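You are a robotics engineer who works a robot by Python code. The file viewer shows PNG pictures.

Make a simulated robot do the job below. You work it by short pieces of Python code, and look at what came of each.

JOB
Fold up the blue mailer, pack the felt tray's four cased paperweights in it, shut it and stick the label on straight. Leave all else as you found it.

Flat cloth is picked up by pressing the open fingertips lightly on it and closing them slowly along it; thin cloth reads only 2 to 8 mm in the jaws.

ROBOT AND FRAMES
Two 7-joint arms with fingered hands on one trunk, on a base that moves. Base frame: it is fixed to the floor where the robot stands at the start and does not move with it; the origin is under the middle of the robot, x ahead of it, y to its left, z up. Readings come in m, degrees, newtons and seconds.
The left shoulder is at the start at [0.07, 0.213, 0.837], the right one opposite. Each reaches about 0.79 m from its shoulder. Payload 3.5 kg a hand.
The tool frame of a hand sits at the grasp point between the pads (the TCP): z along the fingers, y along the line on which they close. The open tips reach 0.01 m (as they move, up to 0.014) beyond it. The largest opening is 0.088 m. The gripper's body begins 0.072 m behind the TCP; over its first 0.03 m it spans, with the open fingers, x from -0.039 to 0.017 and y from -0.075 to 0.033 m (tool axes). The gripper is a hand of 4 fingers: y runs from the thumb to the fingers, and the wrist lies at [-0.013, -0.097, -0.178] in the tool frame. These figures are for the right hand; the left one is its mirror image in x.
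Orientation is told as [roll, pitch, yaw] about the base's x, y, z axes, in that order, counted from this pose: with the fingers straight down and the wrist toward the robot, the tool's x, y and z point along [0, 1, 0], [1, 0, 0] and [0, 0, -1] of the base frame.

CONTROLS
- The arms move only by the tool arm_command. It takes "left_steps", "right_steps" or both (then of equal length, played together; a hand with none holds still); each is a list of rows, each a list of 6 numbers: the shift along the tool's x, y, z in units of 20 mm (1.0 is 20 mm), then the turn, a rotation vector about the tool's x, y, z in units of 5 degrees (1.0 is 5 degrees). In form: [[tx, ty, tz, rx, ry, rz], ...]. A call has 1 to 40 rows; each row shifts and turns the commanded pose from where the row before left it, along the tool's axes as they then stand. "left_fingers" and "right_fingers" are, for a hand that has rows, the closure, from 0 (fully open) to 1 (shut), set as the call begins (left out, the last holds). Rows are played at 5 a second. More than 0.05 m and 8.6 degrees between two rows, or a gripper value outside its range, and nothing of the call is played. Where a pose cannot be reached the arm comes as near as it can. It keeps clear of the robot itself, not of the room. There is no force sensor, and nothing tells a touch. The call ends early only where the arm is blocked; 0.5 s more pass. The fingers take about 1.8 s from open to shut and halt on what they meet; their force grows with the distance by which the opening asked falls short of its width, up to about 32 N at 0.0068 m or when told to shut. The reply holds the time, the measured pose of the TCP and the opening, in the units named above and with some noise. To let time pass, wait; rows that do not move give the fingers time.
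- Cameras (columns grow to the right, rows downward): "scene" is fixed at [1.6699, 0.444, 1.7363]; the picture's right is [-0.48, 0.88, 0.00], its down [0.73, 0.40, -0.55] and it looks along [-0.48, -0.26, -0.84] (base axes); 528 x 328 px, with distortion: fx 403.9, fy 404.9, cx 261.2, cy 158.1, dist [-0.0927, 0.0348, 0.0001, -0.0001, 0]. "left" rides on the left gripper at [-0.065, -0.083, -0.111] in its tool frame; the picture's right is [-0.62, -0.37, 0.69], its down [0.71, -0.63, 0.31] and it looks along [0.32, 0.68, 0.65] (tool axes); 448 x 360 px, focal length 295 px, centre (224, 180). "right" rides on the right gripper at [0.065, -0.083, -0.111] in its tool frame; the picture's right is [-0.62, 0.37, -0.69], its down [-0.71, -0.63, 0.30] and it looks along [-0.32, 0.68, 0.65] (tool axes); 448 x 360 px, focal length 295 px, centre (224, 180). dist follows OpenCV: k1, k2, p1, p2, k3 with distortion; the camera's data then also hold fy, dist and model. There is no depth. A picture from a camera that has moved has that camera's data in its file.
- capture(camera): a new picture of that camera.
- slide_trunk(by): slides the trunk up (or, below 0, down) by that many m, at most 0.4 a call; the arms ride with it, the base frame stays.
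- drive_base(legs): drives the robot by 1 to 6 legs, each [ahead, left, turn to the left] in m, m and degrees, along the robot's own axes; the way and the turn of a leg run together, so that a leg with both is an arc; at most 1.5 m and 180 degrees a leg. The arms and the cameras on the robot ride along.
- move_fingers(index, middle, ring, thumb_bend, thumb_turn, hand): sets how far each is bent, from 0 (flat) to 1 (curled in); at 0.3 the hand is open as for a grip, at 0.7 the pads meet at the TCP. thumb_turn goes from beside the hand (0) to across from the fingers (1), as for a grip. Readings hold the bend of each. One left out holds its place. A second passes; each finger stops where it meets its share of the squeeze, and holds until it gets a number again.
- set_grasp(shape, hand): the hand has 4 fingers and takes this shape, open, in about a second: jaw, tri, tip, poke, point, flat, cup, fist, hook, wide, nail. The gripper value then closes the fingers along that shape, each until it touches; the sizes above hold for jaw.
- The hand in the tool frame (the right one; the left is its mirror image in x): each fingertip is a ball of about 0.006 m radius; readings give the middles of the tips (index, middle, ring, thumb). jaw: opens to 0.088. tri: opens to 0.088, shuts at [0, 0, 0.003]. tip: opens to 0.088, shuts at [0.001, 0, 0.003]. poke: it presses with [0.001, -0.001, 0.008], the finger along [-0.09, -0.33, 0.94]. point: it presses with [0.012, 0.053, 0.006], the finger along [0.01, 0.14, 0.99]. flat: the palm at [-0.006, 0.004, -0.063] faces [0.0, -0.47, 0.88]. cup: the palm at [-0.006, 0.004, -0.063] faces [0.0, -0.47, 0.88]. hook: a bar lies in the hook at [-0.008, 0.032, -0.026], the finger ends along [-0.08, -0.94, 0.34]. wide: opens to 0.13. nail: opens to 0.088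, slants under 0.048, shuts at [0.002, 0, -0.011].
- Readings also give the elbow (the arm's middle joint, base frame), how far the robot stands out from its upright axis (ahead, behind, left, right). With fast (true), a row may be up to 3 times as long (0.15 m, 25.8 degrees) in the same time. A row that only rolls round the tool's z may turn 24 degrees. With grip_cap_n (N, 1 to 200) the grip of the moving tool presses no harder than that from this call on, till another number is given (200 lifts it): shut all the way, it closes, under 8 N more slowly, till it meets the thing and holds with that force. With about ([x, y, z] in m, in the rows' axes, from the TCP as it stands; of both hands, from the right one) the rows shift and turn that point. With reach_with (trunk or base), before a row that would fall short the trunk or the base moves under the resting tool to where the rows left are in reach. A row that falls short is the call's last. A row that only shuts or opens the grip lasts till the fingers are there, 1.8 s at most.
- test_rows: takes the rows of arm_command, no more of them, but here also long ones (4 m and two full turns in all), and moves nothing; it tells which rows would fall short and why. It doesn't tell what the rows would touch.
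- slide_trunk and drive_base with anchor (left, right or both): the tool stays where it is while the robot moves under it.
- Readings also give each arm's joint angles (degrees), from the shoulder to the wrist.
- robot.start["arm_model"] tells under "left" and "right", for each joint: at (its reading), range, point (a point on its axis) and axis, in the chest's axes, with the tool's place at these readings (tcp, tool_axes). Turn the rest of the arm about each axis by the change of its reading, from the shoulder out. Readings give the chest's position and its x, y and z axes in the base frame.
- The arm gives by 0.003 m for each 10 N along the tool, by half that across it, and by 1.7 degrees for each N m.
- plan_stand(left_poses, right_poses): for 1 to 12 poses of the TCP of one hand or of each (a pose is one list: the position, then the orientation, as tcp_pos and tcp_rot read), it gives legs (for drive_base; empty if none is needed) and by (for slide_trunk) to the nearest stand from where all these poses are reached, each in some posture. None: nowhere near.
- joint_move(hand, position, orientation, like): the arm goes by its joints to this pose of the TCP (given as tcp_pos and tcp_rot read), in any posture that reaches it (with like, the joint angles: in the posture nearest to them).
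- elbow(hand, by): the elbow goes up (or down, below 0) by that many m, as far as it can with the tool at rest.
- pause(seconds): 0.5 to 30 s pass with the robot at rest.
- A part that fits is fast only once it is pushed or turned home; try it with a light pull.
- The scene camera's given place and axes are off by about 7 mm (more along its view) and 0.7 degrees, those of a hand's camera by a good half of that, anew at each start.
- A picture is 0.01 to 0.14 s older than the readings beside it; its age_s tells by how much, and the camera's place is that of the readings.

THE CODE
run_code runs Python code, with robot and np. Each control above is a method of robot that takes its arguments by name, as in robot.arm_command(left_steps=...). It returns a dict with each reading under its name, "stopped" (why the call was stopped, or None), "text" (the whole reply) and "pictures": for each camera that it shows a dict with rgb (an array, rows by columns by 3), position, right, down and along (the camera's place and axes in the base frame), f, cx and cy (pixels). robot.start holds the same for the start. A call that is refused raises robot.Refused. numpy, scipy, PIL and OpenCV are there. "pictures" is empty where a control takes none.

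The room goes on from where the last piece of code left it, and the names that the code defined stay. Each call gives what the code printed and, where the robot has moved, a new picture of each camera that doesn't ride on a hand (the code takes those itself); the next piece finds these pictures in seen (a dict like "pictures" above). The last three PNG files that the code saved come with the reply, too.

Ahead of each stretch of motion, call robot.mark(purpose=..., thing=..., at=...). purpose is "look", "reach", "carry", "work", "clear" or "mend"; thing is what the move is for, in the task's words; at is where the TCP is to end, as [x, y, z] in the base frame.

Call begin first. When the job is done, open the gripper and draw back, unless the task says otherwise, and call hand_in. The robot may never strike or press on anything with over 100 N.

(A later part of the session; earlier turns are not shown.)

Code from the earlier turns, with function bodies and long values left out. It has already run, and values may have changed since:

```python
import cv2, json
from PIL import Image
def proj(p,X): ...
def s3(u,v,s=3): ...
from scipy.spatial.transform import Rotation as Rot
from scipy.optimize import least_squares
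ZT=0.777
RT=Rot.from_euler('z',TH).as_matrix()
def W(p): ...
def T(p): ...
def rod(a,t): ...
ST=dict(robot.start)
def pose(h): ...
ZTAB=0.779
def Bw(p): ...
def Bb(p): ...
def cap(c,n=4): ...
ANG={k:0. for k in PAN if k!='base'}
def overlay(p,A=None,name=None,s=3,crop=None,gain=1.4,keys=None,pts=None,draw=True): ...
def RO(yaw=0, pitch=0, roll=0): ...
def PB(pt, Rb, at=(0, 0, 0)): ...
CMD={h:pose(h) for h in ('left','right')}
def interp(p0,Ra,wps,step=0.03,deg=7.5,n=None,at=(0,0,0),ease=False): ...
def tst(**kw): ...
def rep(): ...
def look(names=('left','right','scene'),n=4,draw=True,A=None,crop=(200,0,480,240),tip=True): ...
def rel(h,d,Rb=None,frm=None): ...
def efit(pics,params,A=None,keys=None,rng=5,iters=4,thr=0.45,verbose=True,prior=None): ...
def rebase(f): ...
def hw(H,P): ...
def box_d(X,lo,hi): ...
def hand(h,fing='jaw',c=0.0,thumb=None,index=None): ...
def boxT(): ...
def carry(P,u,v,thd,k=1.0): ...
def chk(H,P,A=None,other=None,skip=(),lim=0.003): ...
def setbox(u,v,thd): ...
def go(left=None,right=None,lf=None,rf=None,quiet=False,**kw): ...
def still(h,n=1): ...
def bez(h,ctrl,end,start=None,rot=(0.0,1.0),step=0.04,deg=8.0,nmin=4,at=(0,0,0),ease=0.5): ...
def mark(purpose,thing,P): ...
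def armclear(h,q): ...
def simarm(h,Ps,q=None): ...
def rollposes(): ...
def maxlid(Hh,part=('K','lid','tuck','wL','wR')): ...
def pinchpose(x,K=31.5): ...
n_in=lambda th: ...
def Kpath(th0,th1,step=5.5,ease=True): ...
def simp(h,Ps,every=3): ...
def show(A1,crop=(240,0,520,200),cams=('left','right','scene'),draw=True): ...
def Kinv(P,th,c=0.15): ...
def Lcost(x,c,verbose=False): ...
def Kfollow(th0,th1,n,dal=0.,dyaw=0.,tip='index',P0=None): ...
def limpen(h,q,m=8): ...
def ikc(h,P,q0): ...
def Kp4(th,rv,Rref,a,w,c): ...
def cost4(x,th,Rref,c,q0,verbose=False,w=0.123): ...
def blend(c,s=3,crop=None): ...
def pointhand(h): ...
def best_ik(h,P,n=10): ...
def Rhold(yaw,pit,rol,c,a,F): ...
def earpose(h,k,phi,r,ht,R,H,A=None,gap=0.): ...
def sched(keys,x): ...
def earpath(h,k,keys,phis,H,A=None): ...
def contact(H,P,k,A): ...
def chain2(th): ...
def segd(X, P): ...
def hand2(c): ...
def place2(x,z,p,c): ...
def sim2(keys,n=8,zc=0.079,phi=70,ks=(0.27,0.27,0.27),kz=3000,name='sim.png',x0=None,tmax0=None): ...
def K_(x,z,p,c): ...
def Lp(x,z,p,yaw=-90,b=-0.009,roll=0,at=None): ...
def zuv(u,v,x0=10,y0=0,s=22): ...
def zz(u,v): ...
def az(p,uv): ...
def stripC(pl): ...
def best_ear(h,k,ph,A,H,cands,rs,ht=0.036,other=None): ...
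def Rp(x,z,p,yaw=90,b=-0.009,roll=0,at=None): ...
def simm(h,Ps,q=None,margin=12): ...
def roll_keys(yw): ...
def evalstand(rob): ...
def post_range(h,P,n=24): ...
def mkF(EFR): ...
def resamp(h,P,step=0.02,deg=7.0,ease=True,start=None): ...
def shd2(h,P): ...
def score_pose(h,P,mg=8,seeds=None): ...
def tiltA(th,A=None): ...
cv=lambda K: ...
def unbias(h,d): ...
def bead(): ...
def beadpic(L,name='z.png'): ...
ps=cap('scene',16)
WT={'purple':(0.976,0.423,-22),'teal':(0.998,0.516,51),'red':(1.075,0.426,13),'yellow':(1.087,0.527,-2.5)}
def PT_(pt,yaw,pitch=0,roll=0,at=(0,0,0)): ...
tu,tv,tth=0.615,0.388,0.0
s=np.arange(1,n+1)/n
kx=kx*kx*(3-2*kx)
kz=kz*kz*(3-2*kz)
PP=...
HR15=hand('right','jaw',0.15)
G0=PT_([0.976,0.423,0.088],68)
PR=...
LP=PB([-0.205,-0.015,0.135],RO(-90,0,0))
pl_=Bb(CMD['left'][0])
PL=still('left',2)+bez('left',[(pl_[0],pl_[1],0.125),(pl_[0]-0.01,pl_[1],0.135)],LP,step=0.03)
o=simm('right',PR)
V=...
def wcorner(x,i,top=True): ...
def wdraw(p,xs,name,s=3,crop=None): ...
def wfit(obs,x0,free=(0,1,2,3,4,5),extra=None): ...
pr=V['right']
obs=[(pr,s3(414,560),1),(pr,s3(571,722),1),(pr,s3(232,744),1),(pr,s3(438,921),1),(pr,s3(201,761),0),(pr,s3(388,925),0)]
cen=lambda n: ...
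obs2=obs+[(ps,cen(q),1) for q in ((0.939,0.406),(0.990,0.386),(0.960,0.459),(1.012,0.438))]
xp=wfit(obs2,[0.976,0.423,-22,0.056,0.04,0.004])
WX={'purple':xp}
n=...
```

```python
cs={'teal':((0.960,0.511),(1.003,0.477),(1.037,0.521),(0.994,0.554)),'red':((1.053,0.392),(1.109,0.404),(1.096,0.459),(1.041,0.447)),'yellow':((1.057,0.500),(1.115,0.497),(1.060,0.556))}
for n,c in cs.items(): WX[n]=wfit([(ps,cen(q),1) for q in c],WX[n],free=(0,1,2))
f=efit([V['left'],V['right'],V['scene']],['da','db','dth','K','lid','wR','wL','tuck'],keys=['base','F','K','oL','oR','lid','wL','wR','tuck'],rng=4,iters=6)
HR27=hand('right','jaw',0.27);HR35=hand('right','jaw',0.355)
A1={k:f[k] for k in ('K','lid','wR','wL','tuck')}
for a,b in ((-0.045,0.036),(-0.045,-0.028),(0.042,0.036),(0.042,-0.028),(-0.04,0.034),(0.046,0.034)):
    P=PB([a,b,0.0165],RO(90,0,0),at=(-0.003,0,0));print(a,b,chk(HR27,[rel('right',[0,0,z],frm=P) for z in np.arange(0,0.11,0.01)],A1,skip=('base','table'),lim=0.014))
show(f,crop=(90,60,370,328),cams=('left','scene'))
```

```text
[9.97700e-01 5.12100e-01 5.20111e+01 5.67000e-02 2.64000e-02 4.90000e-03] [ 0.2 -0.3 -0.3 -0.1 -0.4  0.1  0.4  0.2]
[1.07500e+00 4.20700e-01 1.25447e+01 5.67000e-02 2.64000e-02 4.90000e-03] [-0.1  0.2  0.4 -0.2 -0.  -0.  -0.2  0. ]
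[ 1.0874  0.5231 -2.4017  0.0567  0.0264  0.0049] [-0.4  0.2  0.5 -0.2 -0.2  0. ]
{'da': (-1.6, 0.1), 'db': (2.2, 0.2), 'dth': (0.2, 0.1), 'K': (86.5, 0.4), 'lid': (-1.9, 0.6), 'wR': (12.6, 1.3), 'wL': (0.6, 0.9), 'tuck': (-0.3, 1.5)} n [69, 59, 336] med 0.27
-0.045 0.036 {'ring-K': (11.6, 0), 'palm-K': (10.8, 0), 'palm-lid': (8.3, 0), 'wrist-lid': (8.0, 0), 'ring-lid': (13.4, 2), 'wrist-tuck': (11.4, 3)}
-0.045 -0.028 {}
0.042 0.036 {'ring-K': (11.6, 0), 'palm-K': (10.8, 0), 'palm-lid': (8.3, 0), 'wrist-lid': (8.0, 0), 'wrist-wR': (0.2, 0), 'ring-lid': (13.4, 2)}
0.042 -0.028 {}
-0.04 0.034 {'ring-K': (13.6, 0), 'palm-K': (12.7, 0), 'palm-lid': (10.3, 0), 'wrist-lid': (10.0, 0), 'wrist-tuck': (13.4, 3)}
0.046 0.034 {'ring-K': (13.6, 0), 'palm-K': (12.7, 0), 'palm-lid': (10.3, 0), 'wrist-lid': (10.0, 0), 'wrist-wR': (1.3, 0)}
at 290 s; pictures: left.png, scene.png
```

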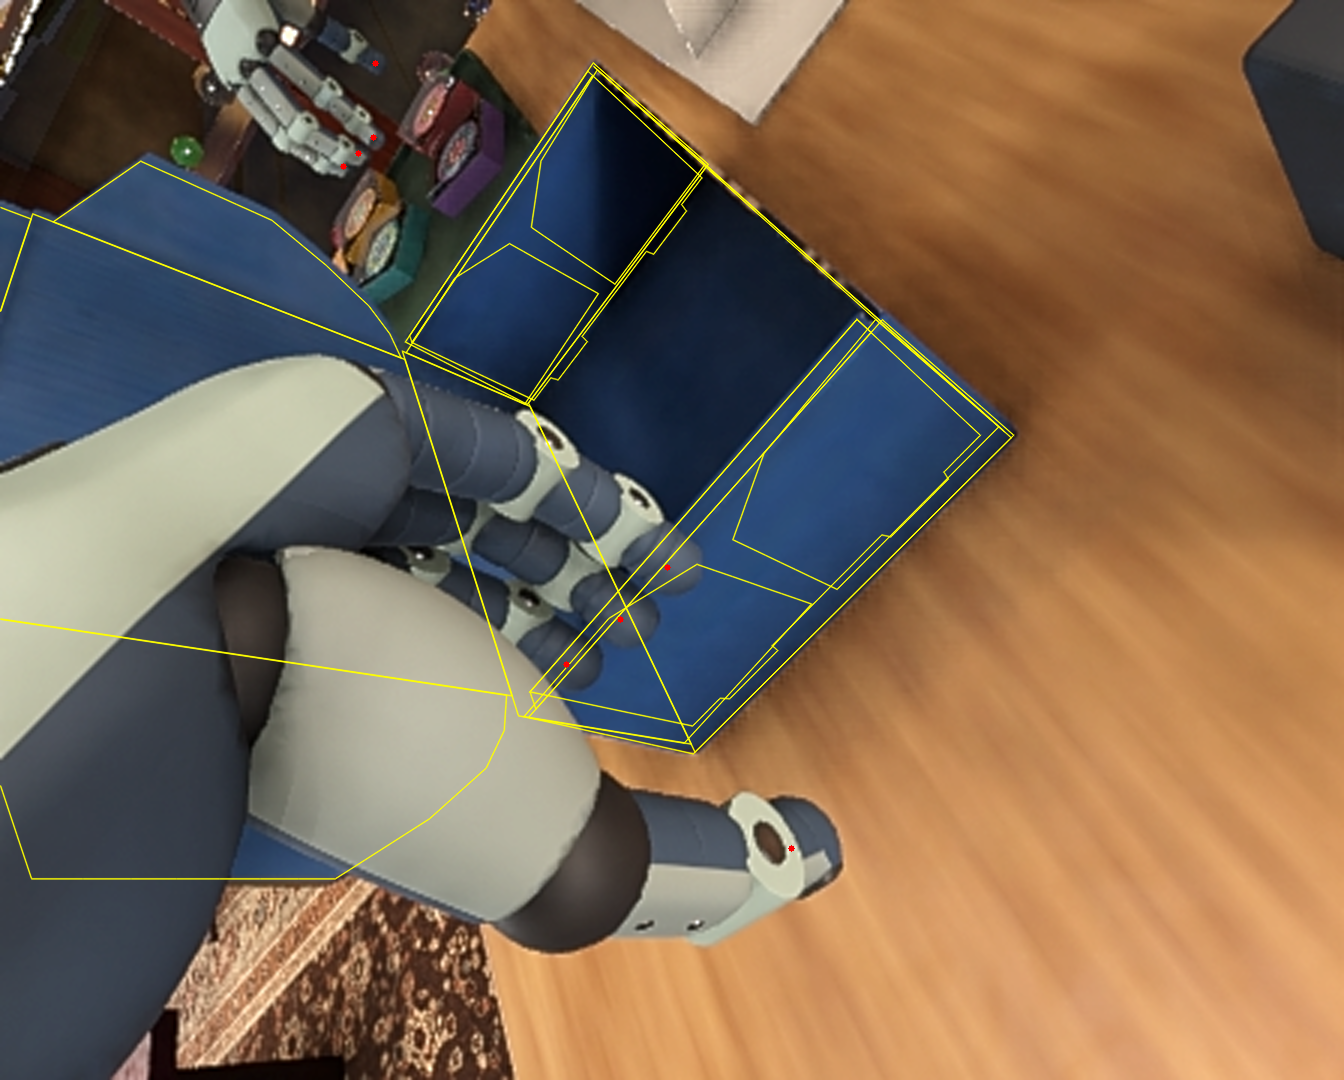

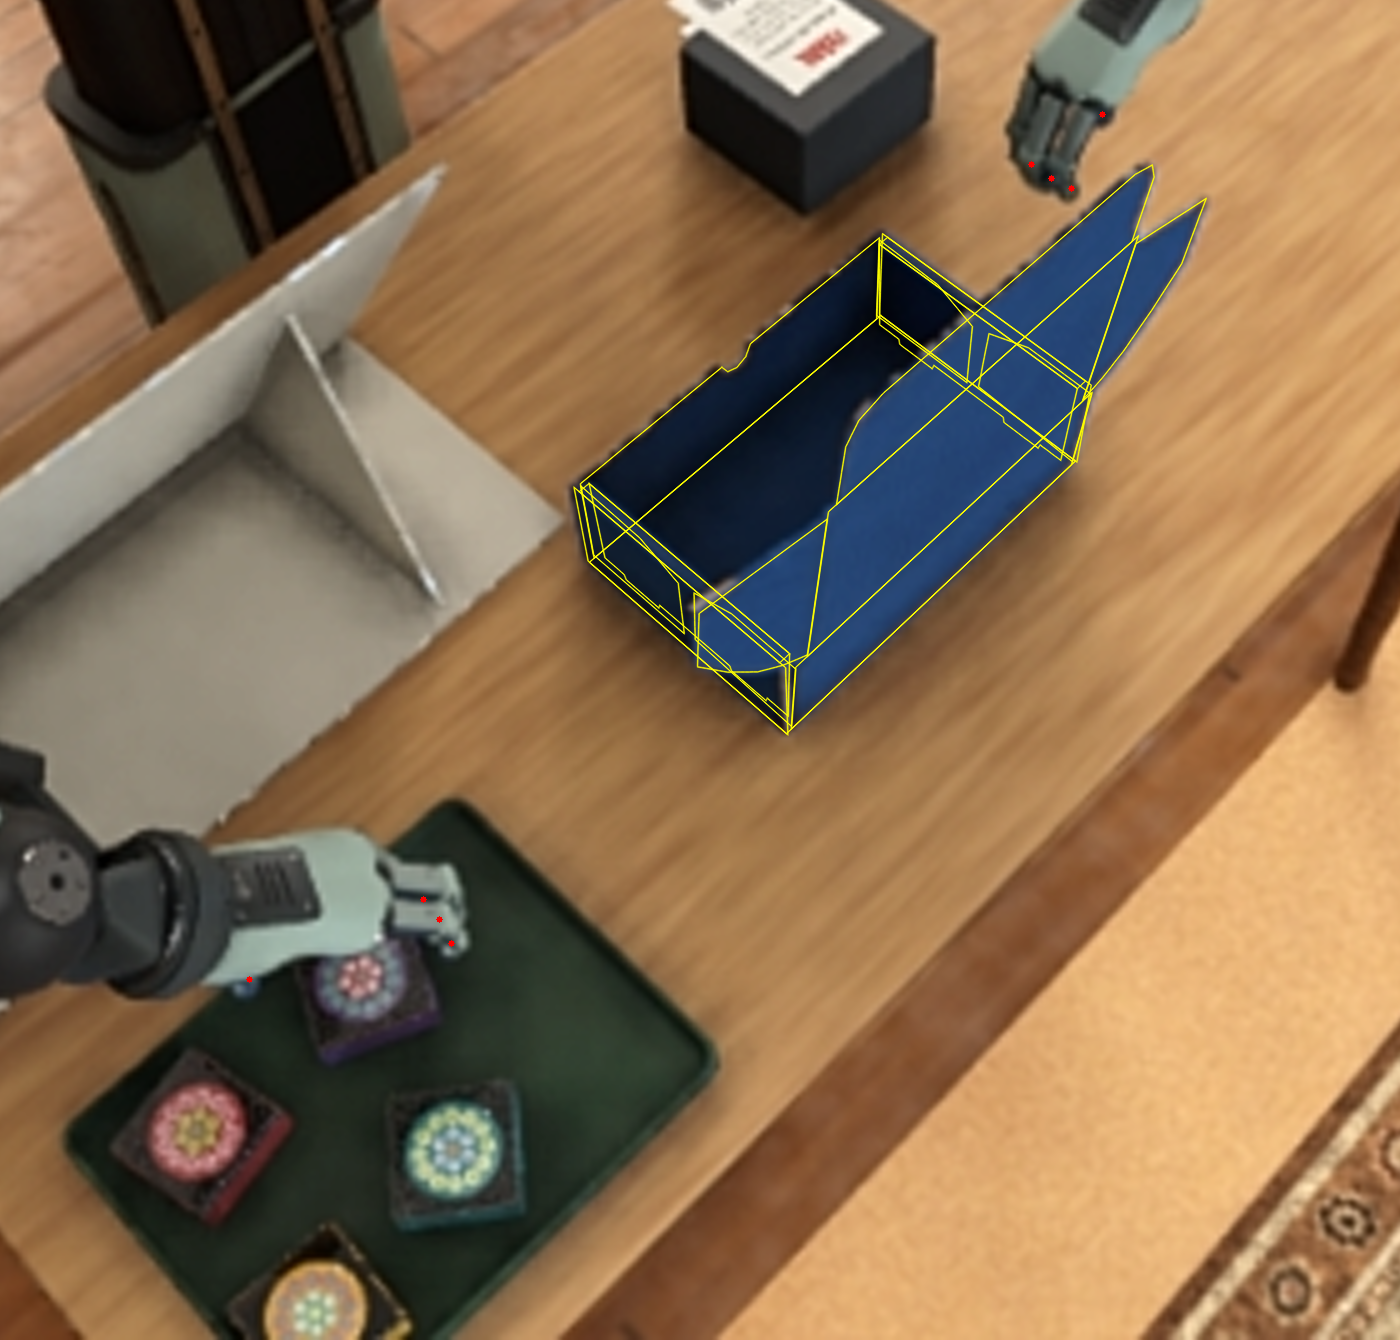

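```python
rebase({'da':-0.7,'db':1.0});ANG.update(K=86.5,lid=-1.7,wR=13)
unbias('right',[-1.7,1.0,0])
def wdist(Hh,x):
    S_=np.vstack(list(Hh.values()));X=(Bw(S_[:,:3])-W([x[0],x[1],ZTAB-ZT]))@RT@rod([0,0,1],np.radians(x[2]))
    return (box_d(X,np.array([-x[3]/2,-x[3]/2,x[5]]),np.array([x[3]/2,x[3]/2,x[4]]))-S_[:,3]).min()
def gpose(n,yaw,z=0.019,x0=-0.004): return PT_([WX[n][0],WX[n][1],z],yaw,at=(x0,0,0))
G=gpose('purple',WX['purple'][2]+90)
PR=bez('right',[Bb(G[0])+[0,0,0.045]],G,step=0.025,rot=(0,0.6))
print(len(PR),{n:round(min(wdist(hw(HR15,p),x) for p in resamp('right',PR,step=0.004)),4) for n,x in WX.items()},[round(x[2],3) for x in simm('right',PR)])
if tst(right=PR):
    mark('reach','purple paperweight',G)
    go(right=PR,quiet=True)
    go(right=still('right',4),rf=1.0,grip_cap_n=20)
    print(ST['right_fingertips'],armclear('right',np.array(ST['right_joint angles'])))
    pr=cap('right',4);wdraw(pr,WX.values(),'right.png')
```

```text
5 {'purple': np.float64(0.0068), 'teal': np.float64(0.0457), 'red': np.float64(0.0313), 'yellow': np.float64(0.1021)} [np.float64(0.086), np.float64(0.076), np.float64(0.069), np.float64(0.064), np.float64(0.061)]
every row is in reach
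left tcp [-0.2049 -0.0145  0.1349] err mm [-0.6  1.5 -0.1] deg [0.  0.  0.2] gap 0.0427 bend [0.5, 0.5, 0.5, 0.51, 1.0] 
   tips [[-177.0, -19.3, 131.3], [-177.0, -5.2, 131.5], [-177.0, 8.8, 134.0], [-233.6, -15.4, 131.5]] q [114.0, 46.2, 21.0, 109.3, 7.2, -24.4, -124.6] elbow [-0.4  -0.15  0.55]
right tcp [0.3595 0.0239 0.0199] err mm [ 1.5 -0.8  0.9] deg [-0.2 -0.4  0.2] gap 0.0493 bend [0.46, 0.45, 0.46, 0.49, 0.99] 
   tips [[326.9, 32.4, 16.7], [332.6, 45.7, 17.1], [338.3, 58.2, 19.7], [388.3, 10.2, 17.3]] q [94.0, 53.2, 4.8, 87.3, -26.9, -18.8, -107.6] elbow [ 0.46 -0.1   0.48]
t 293.7 chest z 1.2701
[[0.0053, 0.0333, 0.003], [-0.0092, 0.0334, 0.0026], [-0.0229, 0.0332, 0.0], [0.0009, -0.0319, 0.0028]] (np.float64(0.06205250769195253), array([1.07493989, 0.29547967, 0.47625708]))
at 294 s; pictures: scene, right.png
```

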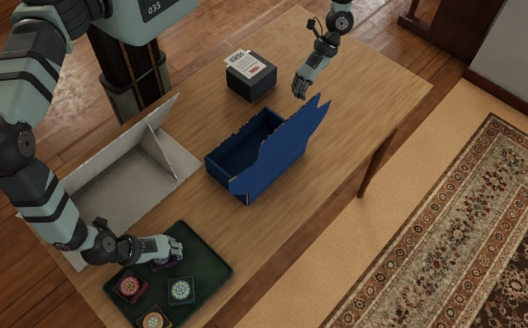

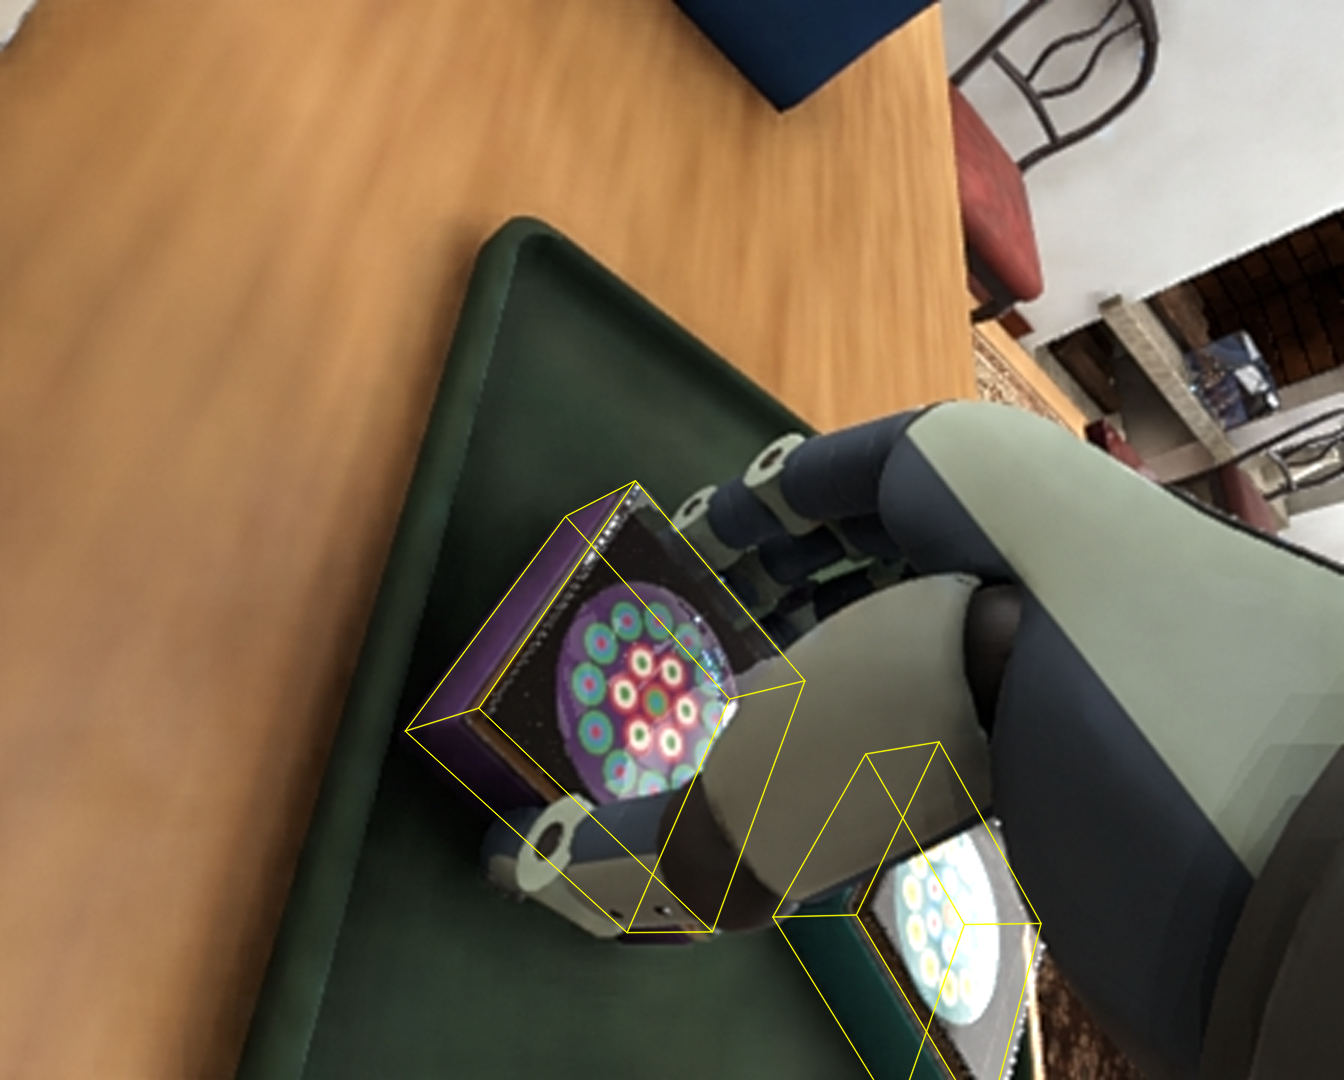

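```python
from scipy.interpolate import CubicSpline,PchipInterpolator
def flow(h,pts,end,start=None,rot=(0.15,0.8),step=0.042,deg=8.0,slow0=0.35,slow1=0.3):
    """smooth path through box-frame points, slow at both ends"""
    p0,Ra=start or CMD[h];C=np.array([p0]+[Bw(c) for c in pts]+[end[0]]);s=np.r_[0,np.cumsum(np.linalg.norm(np.diff(C,axis=0),axis=1))]
    Cb=Bb(C);tt=np.linspace(0,1,300);Q=Bw(PchipInterpolator(s/s[-1],Cb)(tt));rv=Rot.from_matrix(Ra.T@end[1]).as_rotvec()
    x=np.clip((tt-rot[0])/(rot[1]-rot[0]),0,1);x=x-0.5*np.sin(2*np.pi*x)/(2*np.pi)
    d=np.r_[0,np.cumsum(np.linalg.norm(np.diff(Q,axis=0),axis=1))];v=np.minimum(1,np.minimum(np.sqrt(slow0**2+d/0.07),np.sqrt(slow1**2+(d[-1]-d)/0.09)))
    c=np.maximum(np.diff(d)/step/v[1:],np.diff(x)*np.degrees(np.linalg.norm(rv))/deg)+1e-7;S_=np.r_[0,np.cumsum(c)];n=int(np.ceil(S_[-1]));t=np.interp(np.arange(1,n+1)/n*S_[-1],S_,tt)
    return [(np.array([np.interp(ti,tt,Q[:,j]) for j in range(3)]),Ra@Rot.from_rotvec(np.interp(ti,tt,x)*rv).as_matrix()) for ti in t]
def withw(H,x0=-0.004):
    g=np.linspace(-0.026,0.026,5);pts=[(x0+a,b,z,0.0025) for a in g for b in g for z in (0.0115,-0.005) if max(abs(a),abs(b))>0.025]
    return {**H,'case':np.array(pts)}
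PLACED={}
def carry_in(n,a,b,x0=-0.004,yaw=90):
    E_=PB([a,b,0.016],RO(yaw,0,0),at=(x0,0,0));e=Bb(E_[0]);s=Bb(CMD['right'][0])
    P=flow('right',[s+[-0.008,0,0.04],[0.5*(s[0]+0.15),0.4*s[1],0.108],[0.13,min(e[1],0.005),0.122],[e[0]+0.018,0.8*e[1]+0.2*min(e[1],0.005),0.088],[e[0]+0.002,e[1],0.05]],E_)
    F=resamp('right',P,step=0.005,ease=False);Hc=withw(HR35,x0);LH=hw(hand('left','jaw',0.5),pose('left'))
    print(n,len(P),chk(Hc,F,other=LH,skip=('base','table'),lim=0.010),'others',{m:round(min(wdist(hw(Hc,p),x) for p in F),4) for m,x in WX.items() if m!=n},'card',round(min(x[2] for x in simm('right',P)),3))
    print(np.array([Bb(p[0]) for p in P]).round(3).tolist())
    return P,E_
P,E_=carry_in('purple',-0.045,0.034);tst(right=P)
```

```text
purple 15 {} others {'teal': np.float64(0.0339), 'red': np.float64(0.0328), 'yellow': np.float64(0.08)} card 0.068
[[0.356, 0.025, 0.039], [0.344, 0.024, 0.068], [0.312, 0.018, 0.089], [0.276, 0.012, 0.103], [0.238, 0.009, 0.111], [0.199, 0.007, 0.117], [0.159, 0.005, 0.121], [0.12, 0.005, 0.122], [0.081, 0.008, 0.119], [0.042, 0.013, 0.113], [0.004, 0.019, 0.103], [-0.03, 0.026, 0.085], [-0.042, 0.03, 0.056], [-0.045, 0.03, 0.032], [-0.045, 0.03, 0.016]]
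every row is in reach
at 294 s; pictures: scene
```

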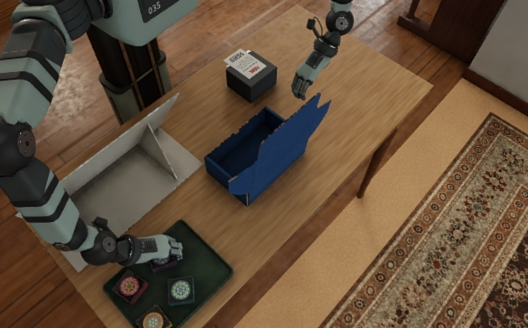

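```python
def soften(P): return P[:-1]+[(P[-1][0]+0.3*(P[-2][0]-P[-1][0]),P[-1][1]),P[-1]]
mark('carry','purple paperweight',E_)
go(right=soften(P))
def placed(n,a,b,yaw=0):
    t=T(Bw([a,b,0]));WX[n]=np.array([t[0],t[1],boxT()[2]+yaw,0.0567,0.024,0.0025])
placed('purple',-0.045,0.034)
V={c:cap(c,4) for c in ('left','right')};wdraw(V['right'],WX.values(),'right.png');overlay(V['left'],name='left.png');0
```

```text
left tcp [-0.205  -0.0157  0.1348] err mm [-0.7  0.3 -0.2] deg [ 0.  -0.1  0.2] gap 0.0427 bend [0.5, 0.5, 0.5, 0.51, 1.0] 
   tips [[-177.1, -20.5, 131.2], [-177.1, -6.4, 131.4], [-177.1, 7.6, 133.9], [-233.7, -16.6, 131.3]] q [114.5, 46.3, 20.9, 109.6, 7.4, -24.3, -124.5] elbow [-0.41 -0.15  0.55]
right tcp [-0.0456  0.0285  0.0187] err mm [-0.6 -1.5  2.7] deg [-0.2 -0.   0.1] gap 0.049 bend [0.46, 0.46, 0.46, 0.49, 1.0] 
   tips [[-77.1, 23.2, 15.2], [-79.0, 37.7, 16.1], [-78.8, 51.4, 18.6], [-13.5, 28.6, 15.8]] q [86.7, -0.2, 28.2, 81.7, -8.9, -2.7, -86.8] elbow [ 0.2  -0.    0.45]
t 297.3 chest z 1.2672
at 297 s; pictures: scene, right.png, left.png
```

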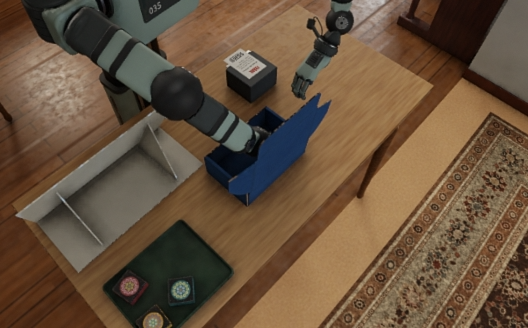

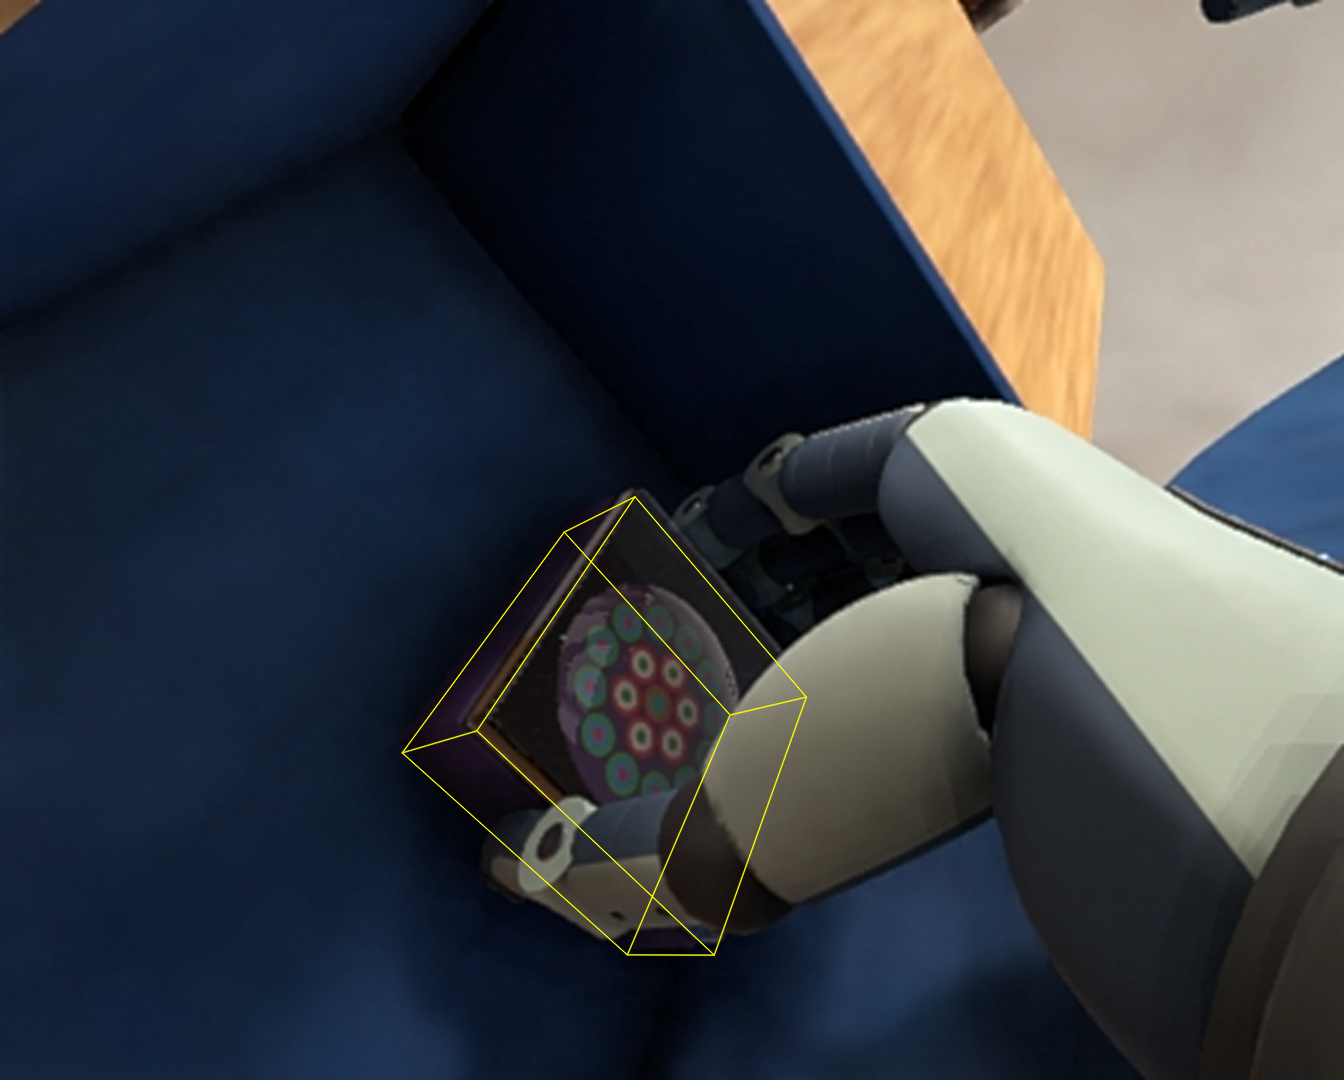

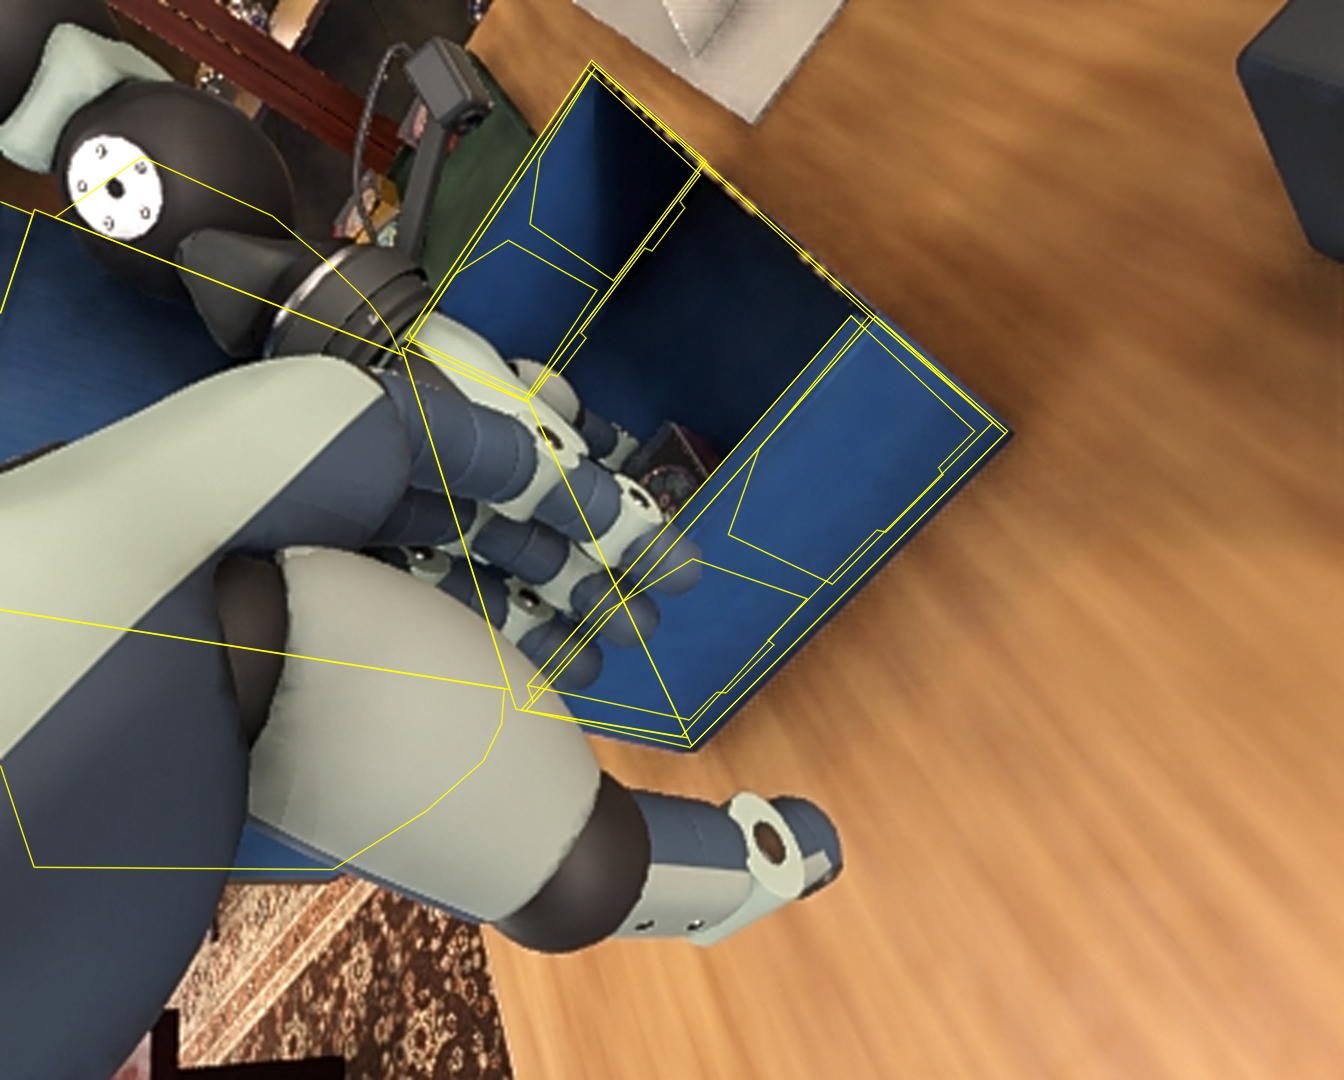

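```python
def fetch(n,yaw,x0=-0.004,crel=0.25,run=True):
    G=gpose(n,yaw,x0=x0);g=Bb(G[0]);s=Bb(CMD['right'][0])
    P=flow('right',[s+[0.002,-0.001,0.035],[s[0]+0.02,0.8*s[1]+0.2*min(s[1],0.005),0.09],[max(0.14,s[0]+0.10),min(s[1],0.008),0.12],[0.5*(g[0]+0.17),0.45*g[1],0.105],g+[-0.010,-0.003,0.042]],G,rot=(0.3,0.88))
    P=soften(P);F=resamp('right',P,step=0.005,ease=False);H1=hand('right','jaw',crel);k=4
    F1=resamp('right',P[:k],step=0.005,ease=False);F2=interp(*P[k-1],P[k:],step=0.005)
    c1={**chk(H1,F1,skip=('base','table'),lim=0.006),**chk(HR15,F2,skip=('base','table'),lim=0.008)}
    wd={m:round(min([wdist(hw(H1,p),x) for p in F1]+[wdist(hw(HR15,p),x) for p in F2]),4) for m,x in WX.items()}
    o=simm('right',P);cd=min(x[2] for x in o)
    print(n,len(P),c1,wd,'card',round(cd,3),o[-1][1].round(0),round(shd2('right',G),3))
    ok=not c1 and min(wd.values())>0.0012 and cd>0.03 and tst(right=P)
    if ok and run:
        mark('clear','paperweight in the blue mailer',P[k-1])
        go(right=still('right',2)+P[:k],rf=crel,quiet=True)
        mark('reach',n+' paperweight',G)
        go(right=P[k:-3],rf=0.15,quiet=True) if False else go(right=P[k:],rf=0.15,quiet=True)
        rep();print(armclear('right',np.array(ST['right_joint angles'])))
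    return ok
if fetch('teal',WX['teal'][2]):
    pr=cap('right',4);wdraw(pr,WX.values(),'right.png')
```

```text
teal 17 {'ring-wR': (2.6, 37)} {'purple': np.float64(0.0034), 'teal': np.float64(0.0068), 'red': np.float64(0.0344), 'yellow': np.float64(0.0242)} card 0.098 [ 85.  49.  16.  67. -27. -22. -87.] 0.518
at 297 s; pictures: none, as the robot has not moved
```

```python
def fetch(n,yaw,x0=-0.004,crel=0.25,run=True,rot=(0.35,0.9)):
    G=gpose(n,yaw,x0=x0);g=Bb(G[0]);s=Bb(CMD['right'][0]);bm=min(s[1],0.0)
    P=flow('right',[s+[0.002,-0.001,0.035],[s[0]+0.016,0.7*s[1]+0.3*bm,0.092],[max(0.13,s[0]+0.09),bm,0.12],[0.25,0.2*g[1]+0.5*bm,0.105],g+[-0.012,-0.006,0.040]],G,rot=rot)
    P=soften(P);H1=hand('right','jaw',crel);k=4
    F1=resamp('right',P[:k],step=0.005,ease=False);F2=interp(*P[k-1],P[k:],step=0.005)
    c1={**chk(H1,F1,skip=('base','table'),lim=0.006),**chk(HR15,F2,skip=('base','table'),lim=0.008)}
    wd={m:round(min([wdist(hw(H1,p),x) for p in F1]+[wdist(hw(HR15,p),x) for p in F2]),4) for m,x in WX.items()}
    o=simm('right',P);cd=min(x[2] for x in o)
    print(n,len(P),c1,wd,'card',round(cd,3),o[-1][1].round(0),round(shd2('right',G),3))
    ok=not c1 and min(wd.values())>0.0012 and cd>0.03 and tst(right=P)
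    if ok and run:
        mark('clear','paperweight in the blue mailer',P[k-1])
        go(right=still('right',2)+P[:k],rf=crel,quiet=True)
        mark('reach',n+' paperweight',G)
        go(right=P[k:],rf=0.15,quiet=True)
        rep();print(armclear('right',np.array(ST['right_joint angles'])))
    return ok
if fetch('teal',WX['teal'][2]):
    pr=cap('right',4);wdraw(pr,WX.values(),'right.png')
```

```text
teal 17 {} {'purple': np.float64(0.0034), 'teal': np.float64(0.0068), 'red': np.float64(0.0344), 'yellow': np.float64(0.0242)} card 0.093 [ 85.  49.  16.  67. -27. -22. -87.] 0.518
every row is in reach
left tcp [-0.2041 -0.0152  0.1349] err mm [ 0.2  0.8 -0.1] deg [0.  0.  0.2] gap 0.0427 bend [0.5, 0.5, 0.5, 0.51, 1.0] 
   tips [[-176.2, -20.0, 131.3], [-176.2, -5.9, 131.5], [-176.2, 8.1, 134.0], [-232.8, -16.1, 131.5]] q [114.1, 46.2, 21.0, 109.4, 7.2, -24.3, -124.6] elbow [-0.41 -0.14  0.55]
right tcp [0.3805 0.1194 0.0201] err mm [-0.5 -0.5  1.1] deg [-0.5 -0.1  0.2] gap 0.075 bend [0.36, 0.36, 0.36, 0.36, 0.98] 
   tips [[344.2, 141.9, 16.5], [352.1, 152.7, 17.0], [360.0, 164.2, 19.1], [415.3, 92.5, 17.5]] q [85.7, 48.6, 15.4, 67.6, -26.2, -21.8, -86.9] elbow [ 0.44 -0.08  0.45]
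t 304.2 chest z 1.269
(np.float64(0.10082989865677018), array([1.05410234, 0.31263027, 0.44848031]))
at 304 s; pictures: scene, right.png
```

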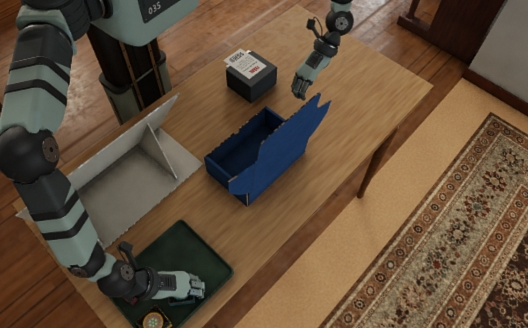

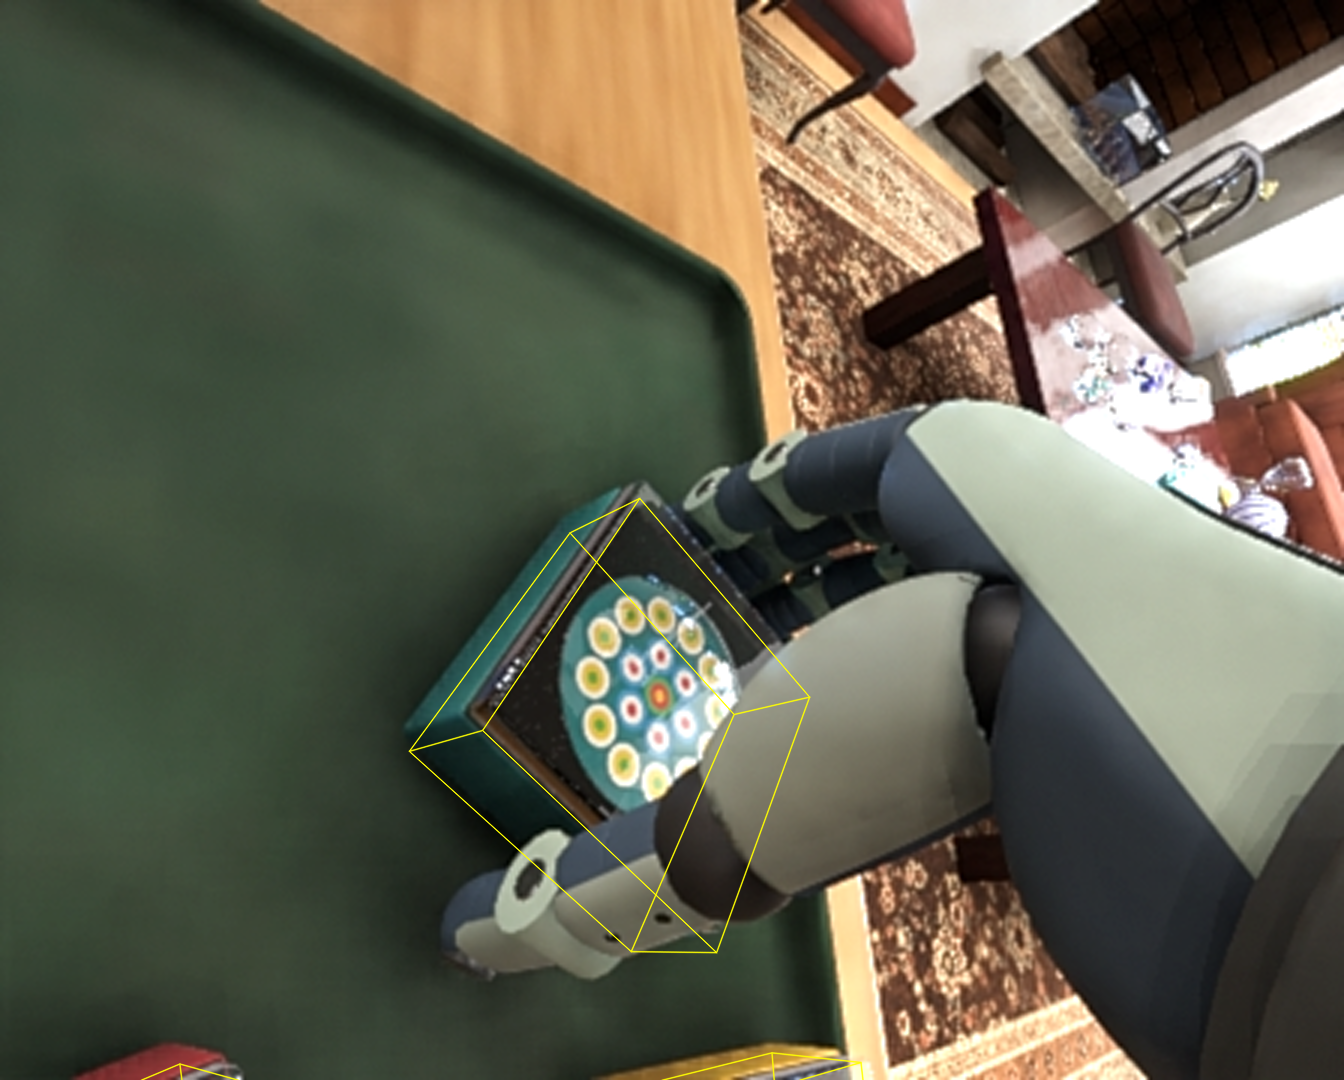

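```python
def carry_in(n,a,b,x0=-0.004,yaw=90,run=True,rot=(0.08,0.6)):
    E_=PB([a,b,0.017],RO(yaw,0,0),at=(x0,0,0));e=Bb(E_[0]);s=Bb(CMD['right'][0]);bm=min(e[1],0.0)
    P=flow('right',[s+[-0.010,-0.005,0.04],[0.25,0.2*s[1]+0.5*bm,0.108],[max(0.13,e[0]+0.085),bm,0.122],[e[0]+0.012,0.75*e[1]+0.25*bm,0.094],[e[0]+0.001,e[1],0.05]],E_,rot=rot)
    P=soften(P);F=resamp('right',P,step=0.005,ease=False);Hc=withw(HR35,x0);LH=hw(hand('left','jaw',0.5),pose('left'))
    c1=chk(Hc,F,other=LH,skip=('base','table'),lim=0.006);wd={m:round(min(wdist(hw(Hc,p),x) for p in F),4) for m,x in WX.items() if m!=n};cd=min(x[2] for x in simm('right',P))
    print(n,len(P),c1,wd,'card',round(cd,3))
    ok=not c1 and min(wd.values())>0.003 and cd>0.03 and tst(right=P)
    if ok and run:
        mark('reach',n+' paperweight',CMD['right'])
        go(right=still('right',4),rf=1.0,grip_cap_n=20,quiet=True);print('gap',ST['right_finger_gap'],ST['right_fingertips'])
        if not 0.044<ST['right_finger_gap']<0.058: return False
        mark('carry',n+' paperweight',E_)
        go(right=P);placed(n,a,b,yaw-90)
        V={c:cap(c,4) for c in ('left','right')};wdraw(V['right'],WX.values(),'right.png');overlay(V['left'],name='left.png')
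    return ok
carry_in('teal',-0.045,-0.030,x0=-0.0025)
```

```text
teal 17 {} {'purple': np.float64(0.0072), 'red': np.float64(0.0381), 'yellow': np.float64(0.0238)} card 0.075
every row is in reach
gap 0.0505 [[0.0046, 0.0315, 0.0026], [-0.0096, 0.0308, 0.0039], [-0.0231, 0.0312, 0.0009], [0.0007, -0.0346, 0.0031]]
left tcp [-0.2053 -0.0146  0.1345] err mm [-1.   1.4 -0.5] deg [ 0.  -0.1  0.2] gap 0.0427 bend [0.5, 0.5, 0.5, 0.51, 1.0] 
   tips [[-177.3, -19.4, 130.9], [-177.4, -5.3, 131.1], [-177.3, 8.7, 133.6], [-234.0, -15.5, 131.0]] q [113.8, 46.2, 21.1, 109.3, 7.1, -24.1, -124.6] elbow [-0.41 -0.14  0.56]
right tcp [-0.0448 -0.0342  0.0178] err mm [ 0.2 -1.7  0.8] deg [-0.3 -0.1 -0.3] gap 0.0506 bend [0.47, 0.47, 0.48, 0.48, 0.99] 
   tips [[-74.8, -39.0, 13.8], [-75.6, -24.5, 13.8], [-75.5, -10.6, 17.3], [-10.2, -35.1, 14.8]] q [86.9, -0.2, 28.5, 94.4, -8.5, 9.8, -88.2] elbow [ 0.2  -0.    0.45]
t 310.7 chest z 1.2716
at 311 s; pictures: scene, right.png, left.png
```

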